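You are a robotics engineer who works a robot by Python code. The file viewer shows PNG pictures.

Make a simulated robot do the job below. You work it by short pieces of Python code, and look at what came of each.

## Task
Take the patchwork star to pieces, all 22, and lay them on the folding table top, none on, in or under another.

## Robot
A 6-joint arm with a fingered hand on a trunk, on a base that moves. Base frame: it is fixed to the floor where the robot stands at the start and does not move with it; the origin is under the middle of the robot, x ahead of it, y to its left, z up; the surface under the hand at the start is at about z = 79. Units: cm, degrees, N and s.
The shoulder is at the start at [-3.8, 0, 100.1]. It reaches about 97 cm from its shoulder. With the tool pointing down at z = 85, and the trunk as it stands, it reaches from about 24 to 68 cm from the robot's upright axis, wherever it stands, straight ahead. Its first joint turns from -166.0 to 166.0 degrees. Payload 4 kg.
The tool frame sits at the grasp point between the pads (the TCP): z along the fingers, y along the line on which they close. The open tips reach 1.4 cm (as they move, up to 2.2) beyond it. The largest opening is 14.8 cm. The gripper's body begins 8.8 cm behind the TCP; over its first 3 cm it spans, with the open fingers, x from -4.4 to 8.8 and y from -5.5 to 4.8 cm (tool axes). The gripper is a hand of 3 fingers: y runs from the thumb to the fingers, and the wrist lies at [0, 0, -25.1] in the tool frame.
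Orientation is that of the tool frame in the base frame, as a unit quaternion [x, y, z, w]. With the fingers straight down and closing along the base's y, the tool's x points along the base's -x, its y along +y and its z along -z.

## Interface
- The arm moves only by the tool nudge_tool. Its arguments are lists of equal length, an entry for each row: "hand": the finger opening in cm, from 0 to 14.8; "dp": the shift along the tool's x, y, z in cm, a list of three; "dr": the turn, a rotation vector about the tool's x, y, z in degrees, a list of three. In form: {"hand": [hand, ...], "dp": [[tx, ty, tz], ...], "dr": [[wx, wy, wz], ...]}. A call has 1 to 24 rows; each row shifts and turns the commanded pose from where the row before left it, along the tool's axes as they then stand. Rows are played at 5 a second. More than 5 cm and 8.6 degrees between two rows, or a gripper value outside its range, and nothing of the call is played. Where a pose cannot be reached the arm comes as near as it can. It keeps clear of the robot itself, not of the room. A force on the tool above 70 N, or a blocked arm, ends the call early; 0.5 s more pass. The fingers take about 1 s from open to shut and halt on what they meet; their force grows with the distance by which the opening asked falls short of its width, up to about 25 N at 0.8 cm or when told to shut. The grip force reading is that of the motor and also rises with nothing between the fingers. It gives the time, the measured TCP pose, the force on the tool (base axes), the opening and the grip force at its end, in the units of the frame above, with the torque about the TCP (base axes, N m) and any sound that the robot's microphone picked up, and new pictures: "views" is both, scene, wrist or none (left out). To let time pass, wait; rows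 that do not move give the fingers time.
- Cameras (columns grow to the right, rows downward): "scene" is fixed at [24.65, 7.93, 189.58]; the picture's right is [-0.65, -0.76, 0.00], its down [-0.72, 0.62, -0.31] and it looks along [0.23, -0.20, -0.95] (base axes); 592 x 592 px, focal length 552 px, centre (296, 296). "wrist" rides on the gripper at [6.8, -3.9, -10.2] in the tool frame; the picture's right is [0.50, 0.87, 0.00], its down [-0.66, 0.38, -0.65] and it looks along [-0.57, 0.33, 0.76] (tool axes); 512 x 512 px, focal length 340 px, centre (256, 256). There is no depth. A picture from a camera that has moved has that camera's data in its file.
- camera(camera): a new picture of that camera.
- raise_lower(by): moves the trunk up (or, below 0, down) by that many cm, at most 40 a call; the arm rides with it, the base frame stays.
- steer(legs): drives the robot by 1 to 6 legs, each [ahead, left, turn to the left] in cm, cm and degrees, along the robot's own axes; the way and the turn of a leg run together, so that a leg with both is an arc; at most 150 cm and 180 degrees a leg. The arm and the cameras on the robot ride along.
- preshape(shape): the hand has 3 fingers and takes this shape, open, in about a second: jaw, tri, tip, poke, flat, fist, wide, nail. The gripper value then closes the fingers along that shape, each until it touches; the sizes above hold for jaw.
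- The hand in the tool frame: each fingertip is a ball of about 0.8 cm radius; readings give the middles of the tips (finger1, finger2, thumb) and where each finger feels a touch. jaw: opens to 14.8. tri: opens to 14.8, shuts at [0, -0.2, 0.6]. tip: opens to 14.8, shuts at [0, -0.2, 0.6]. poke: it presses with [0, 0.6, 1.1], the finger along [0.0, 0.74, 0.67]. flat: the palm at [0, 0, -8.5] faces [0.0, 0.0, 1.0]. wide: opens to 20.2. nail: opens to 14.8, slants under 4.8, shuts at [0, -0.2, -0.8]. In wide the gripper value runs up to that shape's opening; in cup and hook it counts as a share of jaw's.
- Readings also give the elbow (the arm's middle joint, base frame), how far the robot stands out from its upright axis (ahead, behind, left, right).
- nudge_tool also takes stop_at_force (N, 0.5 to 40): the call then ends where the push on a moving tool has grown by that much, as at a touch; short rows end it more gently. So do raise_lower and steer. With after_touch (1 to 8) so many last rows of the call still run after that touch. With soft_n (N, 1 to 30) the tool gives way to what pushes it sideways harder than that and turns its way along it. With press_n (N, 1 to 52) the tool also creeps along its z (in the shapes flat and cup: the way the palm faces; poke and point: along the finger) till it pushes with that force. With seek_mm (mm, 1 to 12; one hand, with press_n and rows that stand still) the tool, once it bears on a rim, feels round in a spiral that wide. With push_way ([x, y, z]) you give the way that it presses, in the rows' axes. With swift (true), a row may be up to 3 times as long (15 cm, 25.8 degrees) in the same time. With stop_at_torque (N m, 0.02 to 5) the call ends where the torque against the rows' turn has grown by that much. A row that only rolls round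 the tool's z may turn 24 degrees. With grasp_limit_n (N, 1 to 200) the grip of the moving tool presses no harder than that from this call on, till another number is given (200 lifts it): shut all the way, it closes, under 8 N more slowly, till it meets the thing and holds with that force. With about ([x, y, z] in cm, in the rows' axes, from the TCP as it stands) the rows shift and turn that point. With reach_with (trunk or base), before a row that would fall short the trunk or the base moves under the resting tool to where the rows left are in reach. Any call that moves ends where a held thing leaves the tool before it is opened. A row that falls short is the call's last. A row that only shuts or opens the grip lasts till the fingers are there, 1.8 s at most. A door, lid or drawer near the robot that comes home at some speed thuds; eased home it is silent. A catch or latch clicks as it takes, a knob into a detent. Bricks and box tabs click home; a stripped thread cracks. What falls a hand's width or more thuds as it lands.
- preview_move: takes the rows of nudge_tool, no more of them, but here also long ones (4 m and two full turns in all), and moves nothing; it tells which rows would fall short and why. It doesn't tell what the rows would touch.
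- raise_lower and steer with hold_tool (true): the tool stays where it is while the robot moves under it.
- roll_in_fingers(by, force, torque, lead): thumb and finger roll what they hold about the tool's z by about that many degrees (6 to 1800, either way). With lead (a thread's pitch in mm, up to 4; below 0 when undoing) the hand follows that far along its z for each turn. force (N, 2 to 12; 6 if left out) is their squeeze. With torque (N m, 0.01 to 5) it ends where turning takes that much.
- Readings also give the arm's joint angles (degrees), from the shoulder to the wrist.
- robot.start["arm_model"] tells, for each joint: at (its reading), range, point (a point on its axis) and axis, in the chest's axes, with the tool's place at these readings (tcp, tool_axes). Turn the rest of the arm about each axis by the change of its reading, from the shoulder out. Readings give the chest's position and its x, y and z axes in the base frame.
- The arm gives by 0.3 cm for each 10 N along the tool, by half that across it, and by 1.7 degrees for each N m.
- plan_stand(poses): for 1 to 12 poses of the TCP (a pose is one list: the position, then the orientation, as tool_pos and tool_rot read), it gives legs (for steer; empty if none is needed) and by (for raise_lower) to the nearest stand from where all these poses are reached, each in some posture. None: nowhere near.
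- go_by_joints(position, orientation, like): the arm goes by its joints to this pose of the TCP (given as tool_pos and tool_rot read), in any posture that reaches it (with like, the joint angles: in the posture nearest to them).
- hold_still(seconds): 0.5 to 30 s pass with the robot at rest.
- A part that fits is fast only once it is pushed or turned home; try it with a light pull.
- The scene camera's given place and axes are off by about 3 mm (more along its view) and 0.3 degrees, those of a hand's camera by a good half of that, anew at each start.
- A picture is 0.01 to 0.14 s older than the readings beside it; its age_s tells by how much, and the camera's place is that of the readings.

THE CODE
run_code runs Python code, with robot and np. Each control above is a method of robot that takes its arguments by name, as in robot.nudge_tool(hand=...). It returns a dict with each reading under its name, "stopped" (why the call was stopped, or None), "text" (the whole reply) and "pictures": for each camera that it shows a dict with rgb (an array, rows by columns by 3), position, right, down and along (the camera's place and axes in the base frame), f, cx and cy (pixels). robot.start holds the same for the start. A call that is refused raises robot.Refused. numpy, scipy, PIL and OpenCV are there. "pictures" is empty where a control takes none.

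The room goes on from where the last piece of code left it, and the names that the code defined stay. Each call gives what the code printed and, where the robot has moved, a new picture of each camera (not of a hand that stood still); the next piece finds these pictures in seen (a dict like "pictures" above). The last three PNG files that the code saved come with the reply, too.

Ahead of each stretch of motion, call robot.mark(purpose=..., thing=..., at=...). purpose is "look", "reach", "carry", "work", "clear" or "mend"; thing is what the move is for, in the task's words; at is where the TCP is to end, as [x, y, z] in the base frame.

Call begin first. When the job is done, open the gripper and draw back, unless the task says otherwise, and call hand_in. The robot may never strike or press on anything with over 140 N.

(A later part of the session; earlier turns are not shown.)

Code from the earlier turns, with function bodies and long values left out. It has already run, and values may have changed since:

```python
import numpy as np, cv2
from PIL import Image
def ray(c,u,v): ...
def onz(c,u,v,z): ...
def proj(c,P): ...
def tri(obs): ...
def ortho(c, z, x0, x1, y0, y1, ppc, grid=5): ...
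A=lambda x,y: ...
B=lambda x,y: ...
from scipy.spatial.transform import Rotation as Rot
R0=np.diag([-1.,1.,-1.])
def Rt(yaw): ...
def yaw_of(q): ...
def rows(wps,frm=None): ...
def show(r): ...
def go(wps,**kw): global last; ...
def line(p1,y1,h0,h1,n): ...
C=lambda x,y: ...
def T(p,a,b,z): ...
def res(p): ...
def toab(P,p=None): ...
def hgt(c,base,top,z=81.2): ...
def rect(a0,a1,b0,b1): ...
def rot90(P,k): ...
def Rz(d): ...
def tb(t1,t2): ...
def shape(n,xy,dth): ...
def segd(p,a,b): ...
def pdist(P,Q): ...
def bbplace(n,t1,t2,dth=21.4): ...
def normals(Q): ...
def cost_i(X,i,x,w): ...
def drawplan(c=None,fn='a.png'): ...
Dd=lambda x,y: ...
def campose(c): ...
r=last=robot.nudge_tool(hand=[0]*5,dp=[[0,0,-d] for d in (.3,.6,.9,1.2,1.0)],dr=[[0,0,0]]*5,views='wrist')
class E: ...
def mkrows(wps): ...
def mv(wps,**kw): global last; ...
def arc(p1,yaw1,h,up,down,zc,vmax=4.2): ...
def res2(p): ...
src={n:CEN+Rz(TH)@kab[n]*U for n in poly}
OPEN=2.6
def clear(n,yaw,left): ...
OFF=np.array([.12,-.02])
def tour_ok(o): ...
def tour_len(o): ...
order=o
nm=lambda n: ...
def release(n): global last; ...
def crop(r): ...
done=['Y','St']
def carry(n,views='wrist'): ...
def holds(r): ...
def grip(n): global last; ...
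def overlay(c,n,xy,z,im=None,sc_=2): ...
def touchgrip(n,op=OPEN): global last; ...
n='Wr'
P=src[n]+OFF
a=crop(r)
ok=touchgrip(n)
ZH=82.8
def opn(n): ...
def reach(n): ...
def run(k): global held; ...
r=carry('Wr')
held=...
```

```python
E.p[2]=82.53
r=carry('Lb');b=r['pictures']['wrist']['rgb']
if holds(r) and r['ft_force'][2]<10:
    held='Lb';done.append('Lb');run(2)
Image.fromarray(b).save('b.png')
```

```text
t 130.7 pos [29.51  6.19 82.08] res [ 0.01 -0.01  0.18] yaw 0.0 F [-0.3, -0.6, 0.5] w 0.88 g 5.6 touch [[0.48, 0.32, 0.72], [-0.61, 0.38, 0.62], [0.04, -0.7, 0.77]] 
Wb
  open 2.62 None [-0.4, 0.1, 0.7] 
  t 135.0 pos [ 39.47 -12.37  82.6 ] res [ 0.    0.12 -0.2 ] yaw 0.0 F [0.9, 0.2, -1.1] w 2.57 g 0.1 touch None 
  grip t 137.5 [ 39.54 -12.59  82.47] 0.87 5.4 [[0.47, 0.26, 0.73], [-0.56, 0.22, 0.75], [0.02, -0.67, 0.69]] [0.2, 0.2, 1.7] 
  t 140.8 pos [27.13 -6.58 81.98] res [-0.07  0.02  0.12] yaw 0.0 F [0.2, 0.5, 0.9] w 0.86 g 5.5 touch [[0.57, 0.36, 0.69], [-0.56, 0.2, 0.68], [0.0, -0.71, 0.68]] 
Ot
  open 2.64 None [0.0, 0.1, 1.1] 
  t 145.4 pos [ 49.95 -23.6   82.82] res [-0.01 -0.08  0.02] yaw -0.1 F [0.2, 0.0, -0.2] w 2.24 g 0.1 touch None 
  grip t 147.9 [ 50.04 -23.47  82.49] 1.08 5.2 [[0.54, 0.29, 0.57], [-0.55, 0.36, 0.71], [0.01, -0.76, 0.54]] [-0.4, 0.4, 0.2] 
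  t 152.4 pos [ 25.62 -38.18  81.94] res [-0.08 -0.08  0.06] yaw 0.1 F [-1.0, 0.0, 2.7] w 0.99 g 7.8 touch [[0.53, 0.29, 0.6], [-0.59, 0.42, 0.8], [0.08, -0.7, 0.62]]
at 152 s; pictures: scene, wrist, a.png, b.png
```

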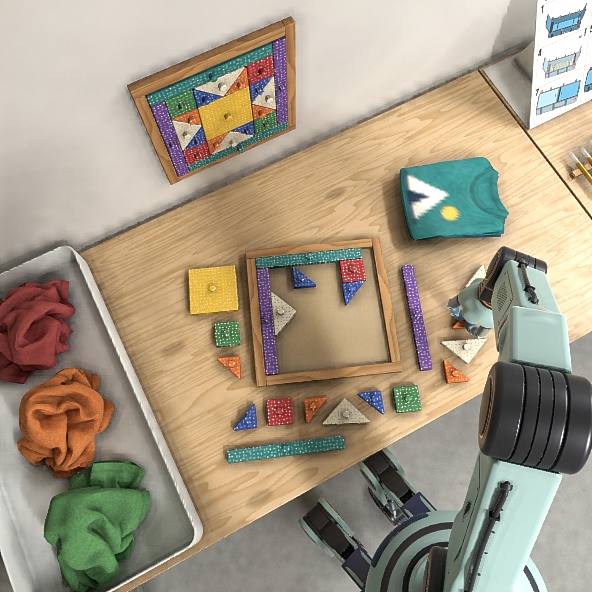

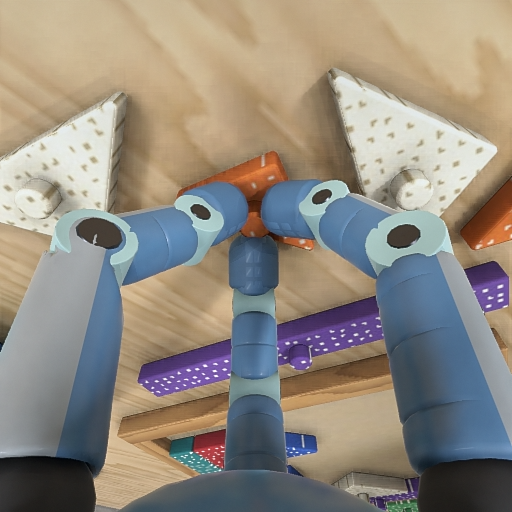

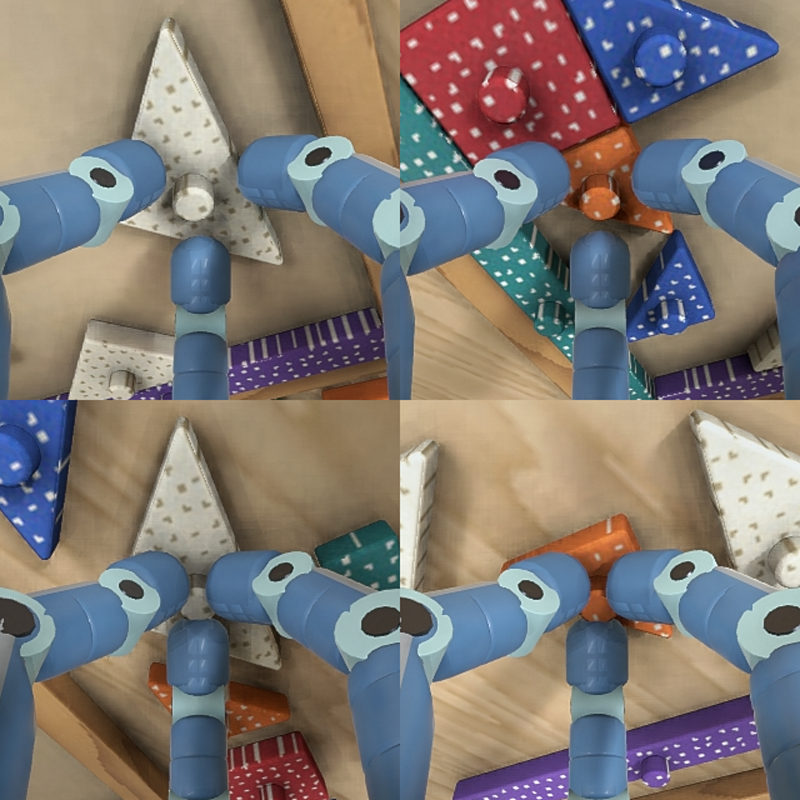

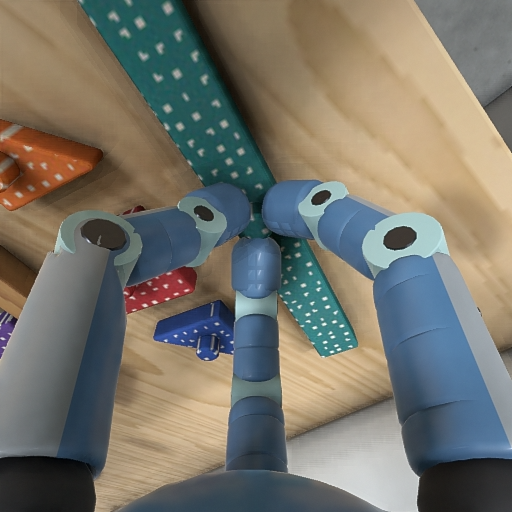

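```python
run(3)
```

```text
Br
  open 2.68 None [-0.3, -0.4, -0.3] 
  t 157.0 pos [ 45.52 -24.5   82.6 ] res [ 0.15 -0.08 -0.2 ] yaw 0.1 F [0.8, -0.5, -0.1] w 2.57 g 0.1 touch None 
  grip t 159.3 [ 45.49 -24.33  82.41] 1.27 5.5 [[0.4, 0.29, 0.67], [-0.58, 0.38, 0.69], [-0.01, -0.7, 0.66]] [-0.9, -0.1, 0.8] 
  t 162.9 pos [ 29.88 -35.85  81.92] res [-0.12 -0.05  0.07] yaw -0.2 F [-0.5, 1.3, -0.3] w 1.29 g 6.6 touch [[0.46, 0.37, 0.56], [-0.71, 0.3, 0.52], [0.0, -0.74, 0.58]] 
Sr
  open 2.61 None [-0.1, 0.2, -0.2] 
  t 166.8 pos [ 48.3  -27.42  82.76] res [-0.04 -0.01 -0.04] yaw 0.1 F [0.0, 0.0, 0.0] w 2.66 g 0.1 touch None 
  grip t 169.8 [ 48.19 -27.37  82.59] 0.75 6.8 [[0.46, 0.28, 0.75], [-0.66, 0.43, 0.89], [0.09, -0.76, 0.7]] [0.6, -0.3, 2.4] 
  t 173.3 pos [ 35.   -40.    82.03] res [ 0.1  -0.    0.09] yaw 0.1 F [-0.3, 0.4, -0.1] w 0.76 g 5.7 touch [[0.54, 0.26, 0.76], [-0.59, 0.29, 0.64], [0.02, -0.67, 0.66]] 
Lt
  open 2.62 None [-0.1, -0.7, -0.6] 
  t 177.9 pos [ 56.34 -22.23  82.75] res [ 0.07  0.07 -0.05] yaw -0.1 F [-0.5, 0.3, 0.3] w 2.59 g 0.1 touch None 
  grip t 180.6 [ 56.32 -22.29  82.53] 0.79 5.8 [[0.32, 0.24, 0.77], [-0.76, 0.32, 0.69], [0.0, -0.88, 0.62]] [0.0, -0.1, -0.2] 
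  t 183.7 pos [ 59.82 -30.48  81.84] res [ 0.12 -0.08 -0.06] yaw 0.1 F [0.4, 1.1, 1.1] w 0.84 g 5.8 touch [[0.37, 0.23, 0.56], [-0.71, 0.26, 0.79], [0.03, -0.74, 0.6]]
at 184 s; pictures: scene, wrist, a.png
```

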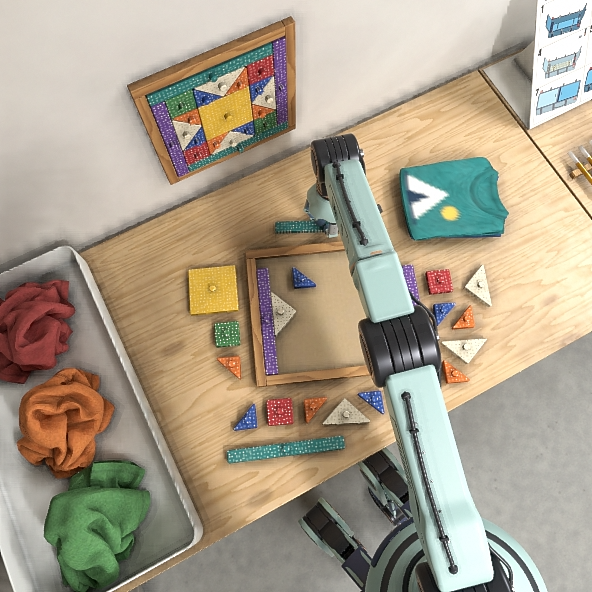

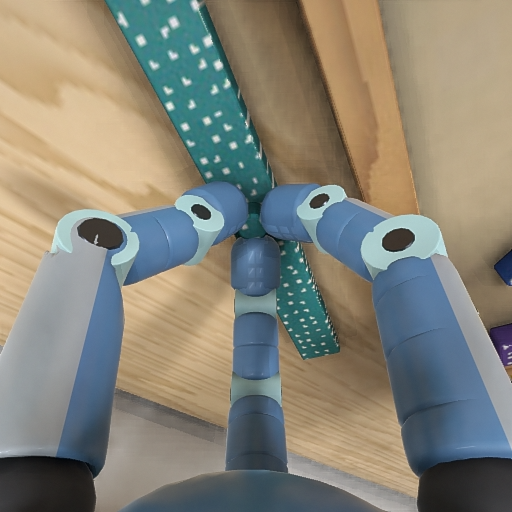

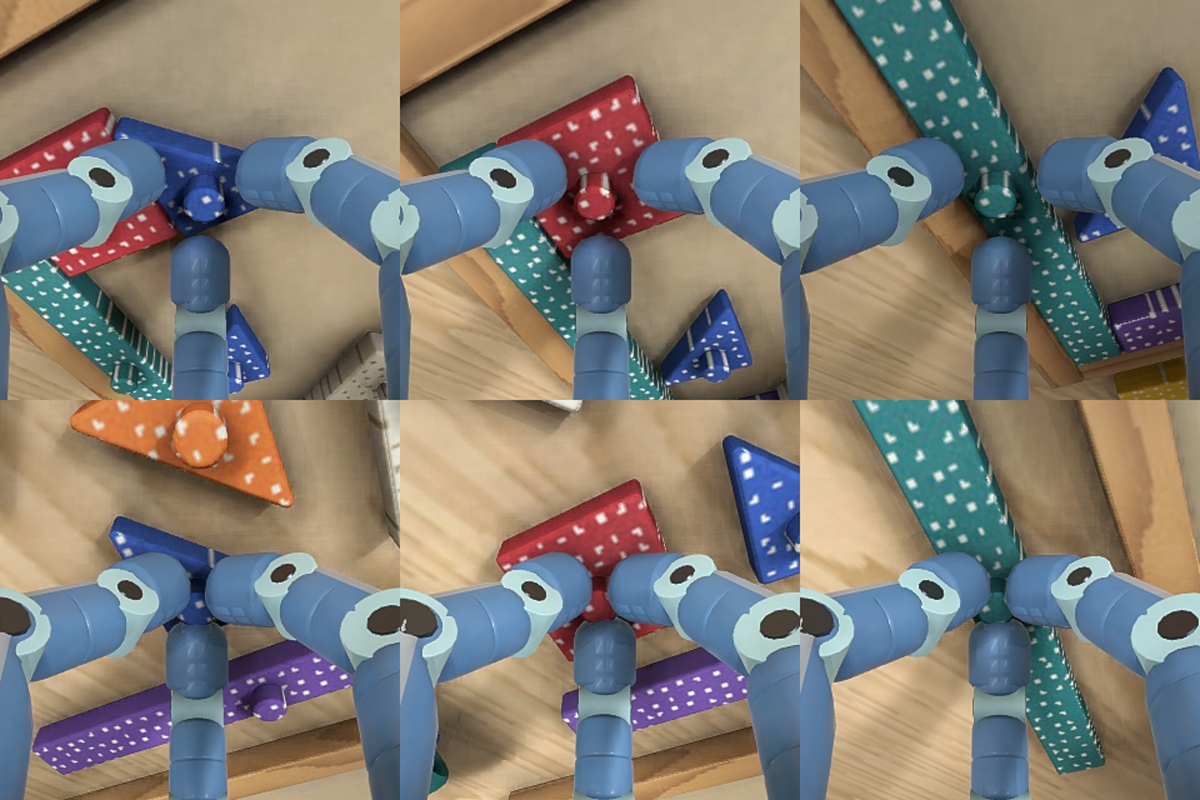

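```python
def opn(n): return 2.2 if n in('Ot','Bt') else OPEN
run(3)
```

```text
Bt
  open 3.27 None [0.0, -0.4, -0.6] 
  t 187.6 pos [ 53.5  -17.98  82.81] res [-0.15  0.06  0.01] yaw 0.1 F [-0.2, 1.2, -0.1] w 2.23 g 0.2 touch None 
  grip t 189.9 [ 53.64 -18.03  82.42] 1.2 5.9 [[0.39, 0.27, 0.58], [-0.68, 0.3, 0.61], [0.06, -0.69, 0.62]] [0.5, -0.2, 0.9] 
  t 194.2 pos [52.05  9.33 81.96] res [ 0.15 -0.07  0.11] yaw 0.0 F [0.5, 0.5, 0.4] w 1.24 g 5.4 touch [[0.39, 0.24, 0.59], [-0.84, 0.19, 0.64], [-0.02, -0.77, 0.6]] 
Wl
  open 2.68 None [0.4, 0.5, 1.0] 
  t 198.1 pos [ 50.75 -10.25  82.83] res [-0.18  0.    0.03] yaw -0.0 F [1.3, -0.3, -0.9] w 2.72 g 0.0 touch None 
  grip t 201.2 [ 50.91 -10.24  82.49] 1.09 8.0 [[0.48, 0.3, 0.64], [-0.59, 0.34, 0.69], [-0.04, -0.53, 0.58]] [-1.0, 0.0, 0.4] 
  t 205.5 pos [43.65 13.08 82.04] res [-0.05 -0.12  0.17] yaw -0.0 F [0.1, 1.0, 0.3] w 1.03 g 8.1 touch [[0.55, 0.35, 0.72], [-0.63, 0.53, 0.7], [-0.01, -0.53, 0.7]] 
Ll
  open 2.7 None [-0.2, -0.5, 0.4] 
  t 209.7 pos [51.73 -7.1  82.69] res [ 0.21  0.06 -0.11] yaw -0.1 F [-0.2, 0.4, 1.5] w 2.76 g 0.1 touch None 
  grip t 212.0 [51.41 -7.17 82.5 ] 1.05 5.7 [[0.39, 0.26, 0.55], [-0.67, 0.4, 0.61], [0.04, -0.6, 0.61]] [0.6, -0.9, -0.6] 
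  t 215.8 pos [63.53  7.92 81.96] res [0.03 0.02 0.08] yaw -0.0 F [0.1, 0.6, -1.4] w 1.03 g 7.6 touch [[0.39, 0.28, 0.58], [-0.73, 0.48, 0.54], [-0.04, -0.64, 0.59]]
at 216 s; pictures: scene, wrist, a.png
```

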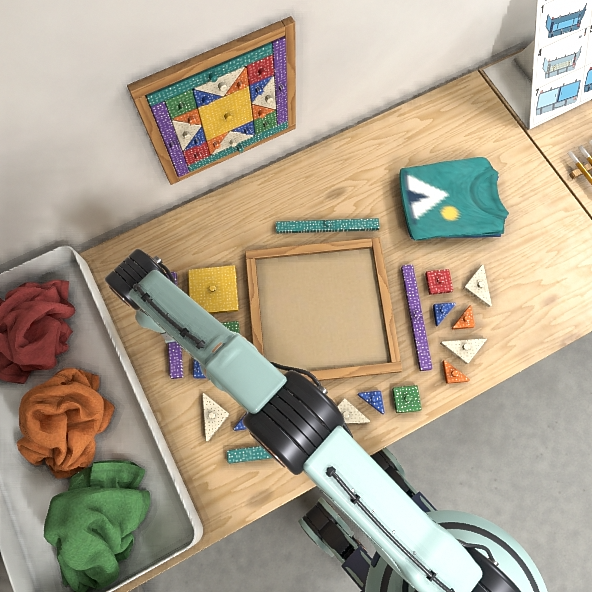

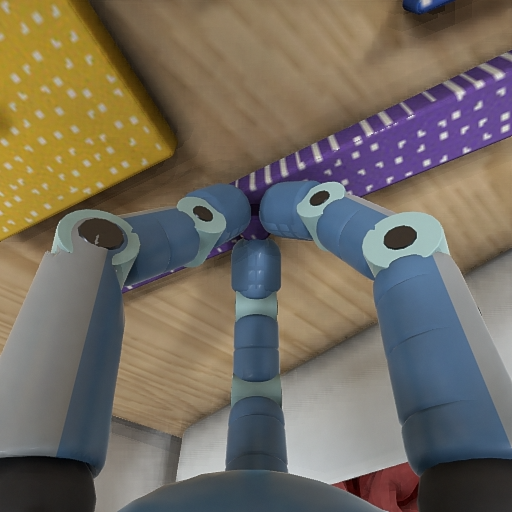

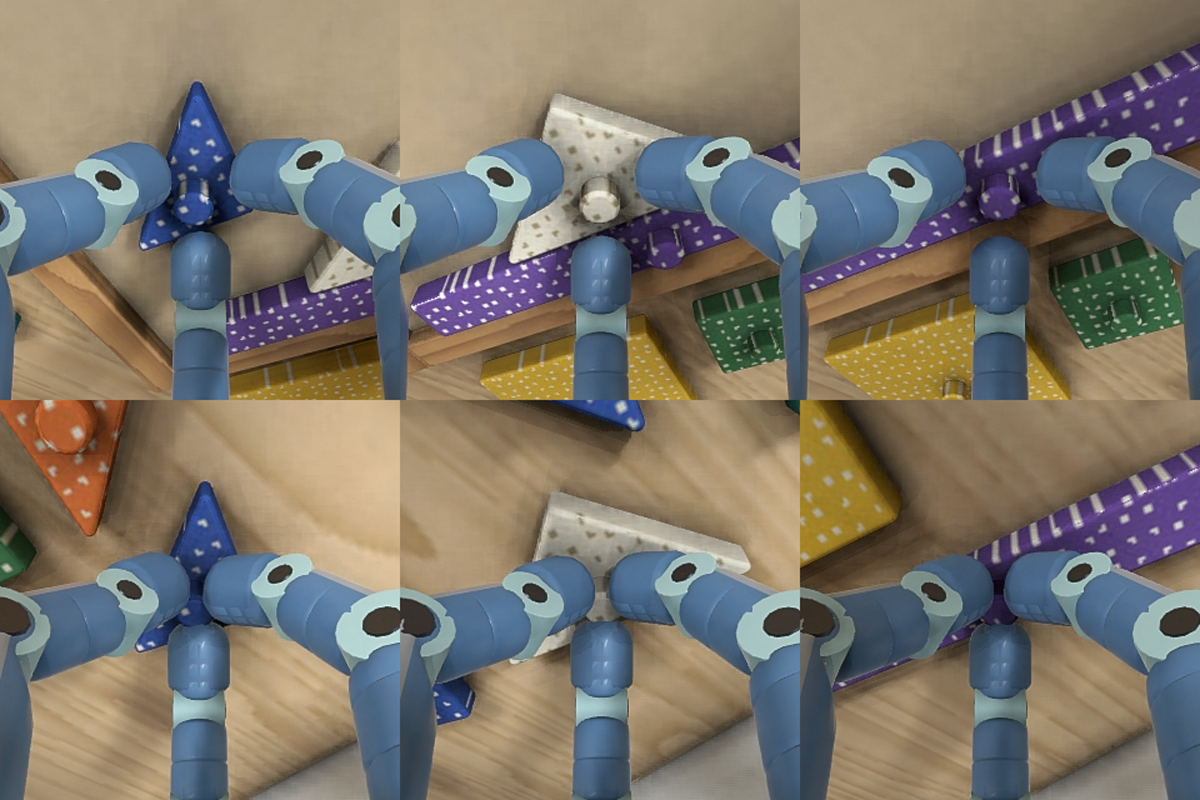

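```python
release('Ll');held=None
robot.mark(purpose='clear',thing='patchwork star pieces',at=[45,-17,104])
p0=E.p.copy();W=[(p0+[0,0,u],0,OPEN) for u in(.5,1.6,3.5,6.5)]
p1=p0+[0,0,6.5];p2=np.array([45,-17,104.]);n=12
for i in range(1,n+1):
    t=i/n;e=3*t*t-2*t**3;ez=1-(1-t)**2
    W.append(([*(p1[:2]+(p2[:2]-p1[:2])*e),p1[2]+(p2[2]-p1[2])*ez],0,OPEN+(14.8-OPEN)*min(1,t*1.2)))
prev=seen['scene']
r=mv(W,views='both')
Image.fromarray(ortho(r['pictures']['scene'],80.3,10,80,-60,30,14,0)).save('a.png')
Image.fromarray(ortho(prev,80.3,10,80,-60,30,14,0)).save('b.png')
```

```text
open 2.72 None [0.2, -0.3, -0.1] 
  t 220.4 pos [ 45.14 -17.02 104.05] res [ 0.14 -0.02  0.05] yaw -0.1 F [0.1, 0.2, -0.6] w 14.6 g 0.0 touch None
at 220 s; pictures: scene, wrist, a.png, b.png
```

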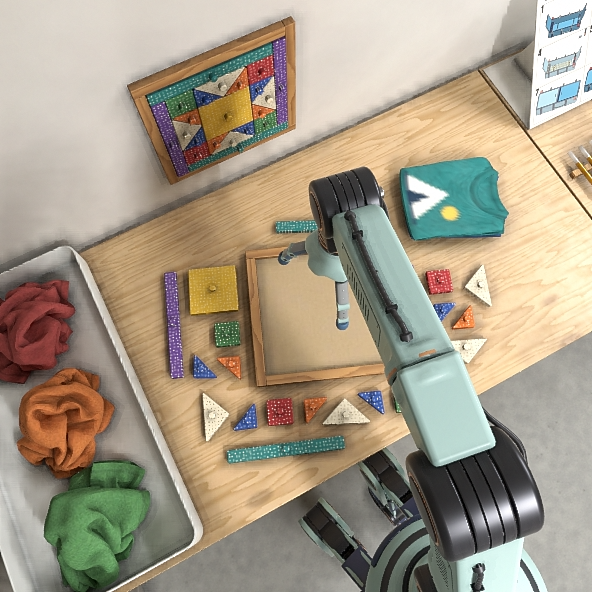

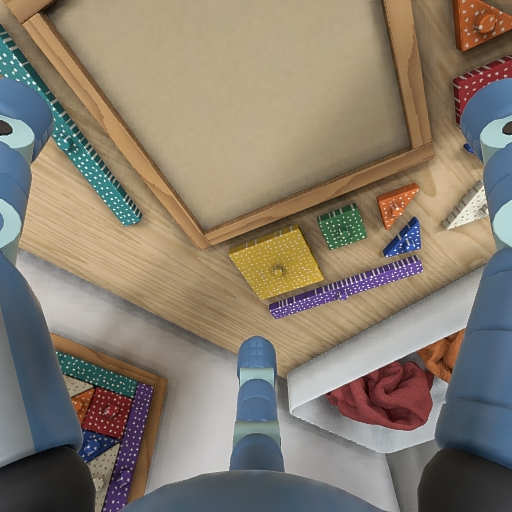

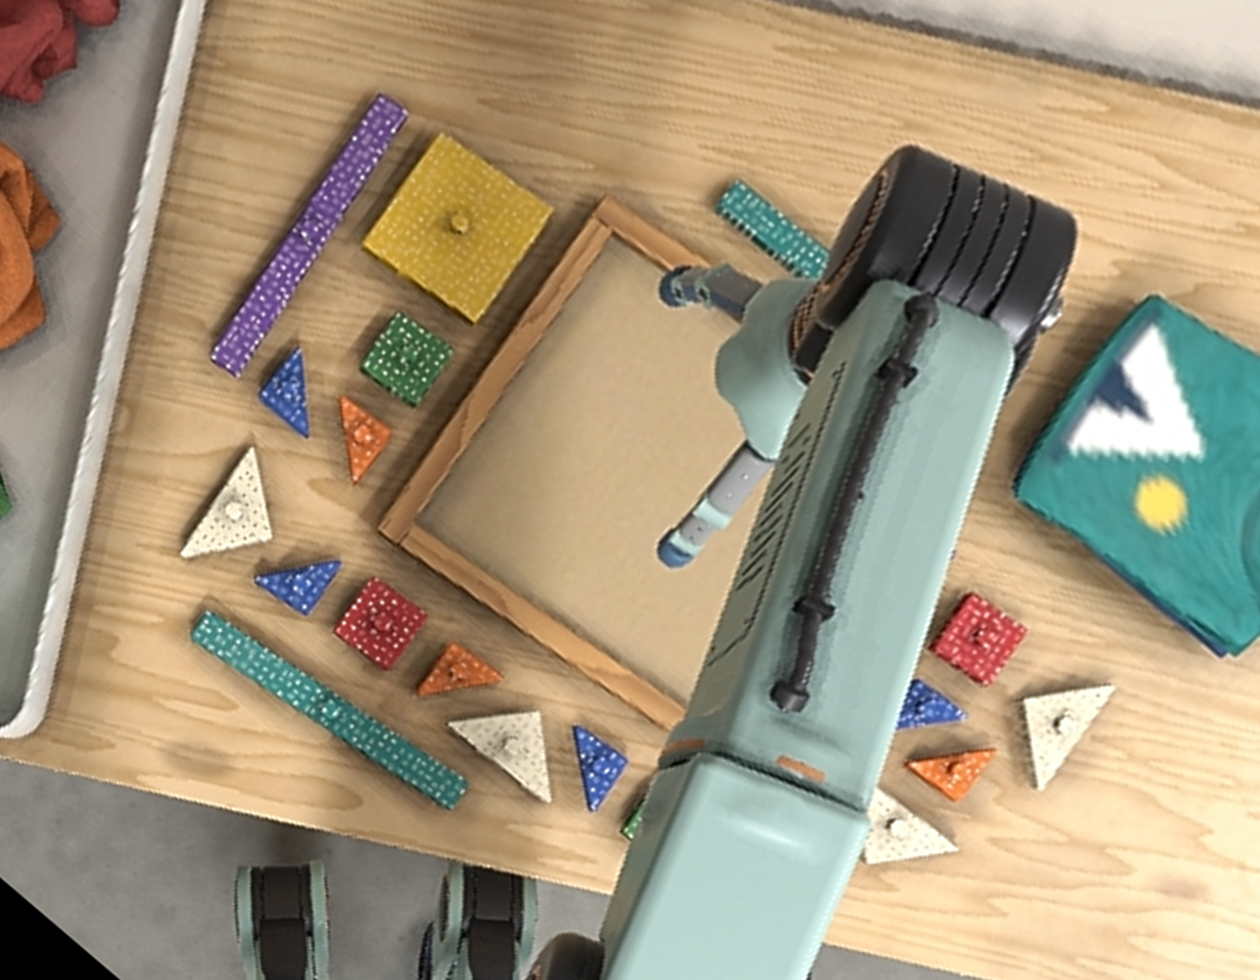

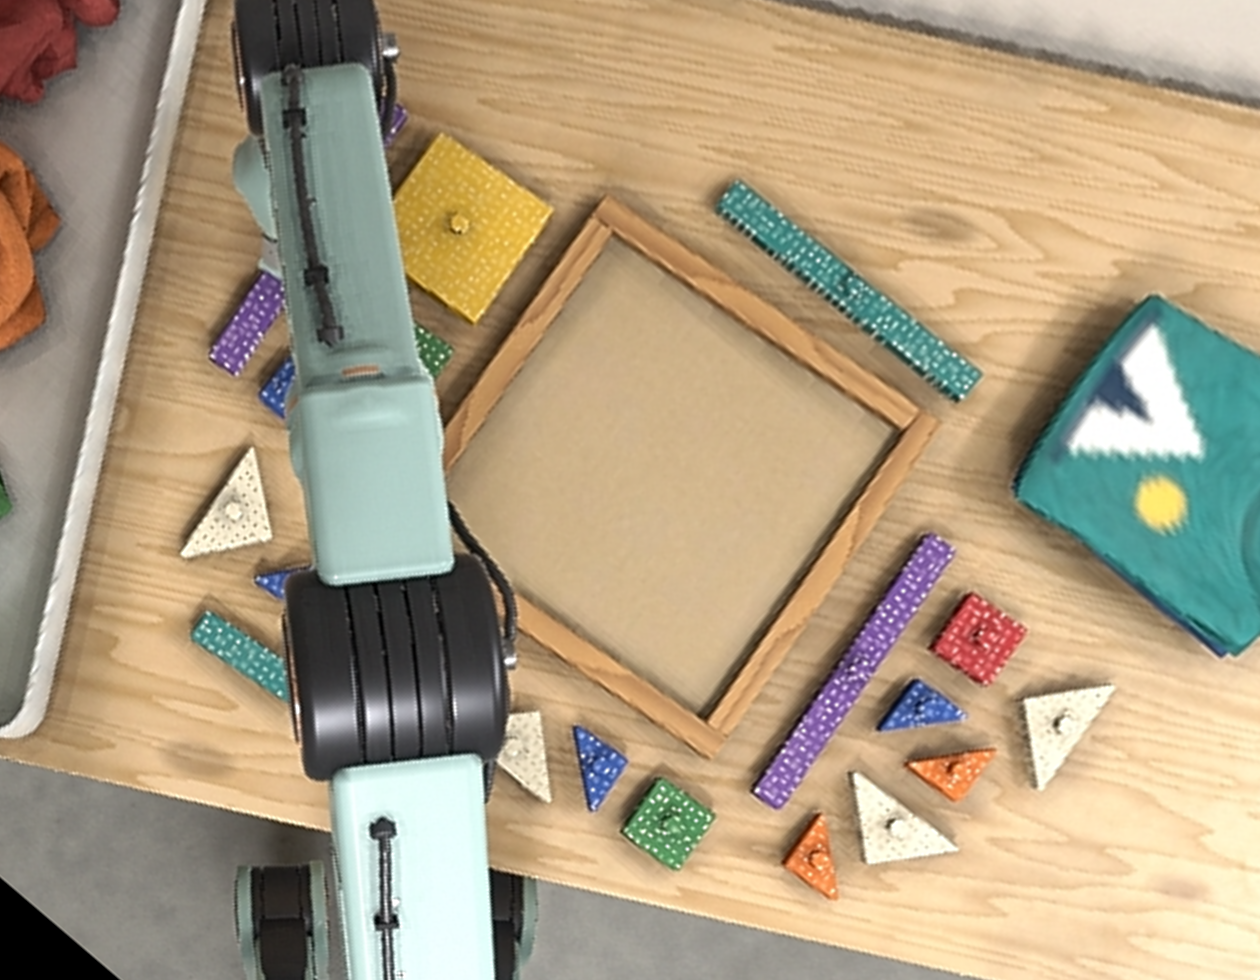

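Request:
hand_in()

```text
Handed in.
```

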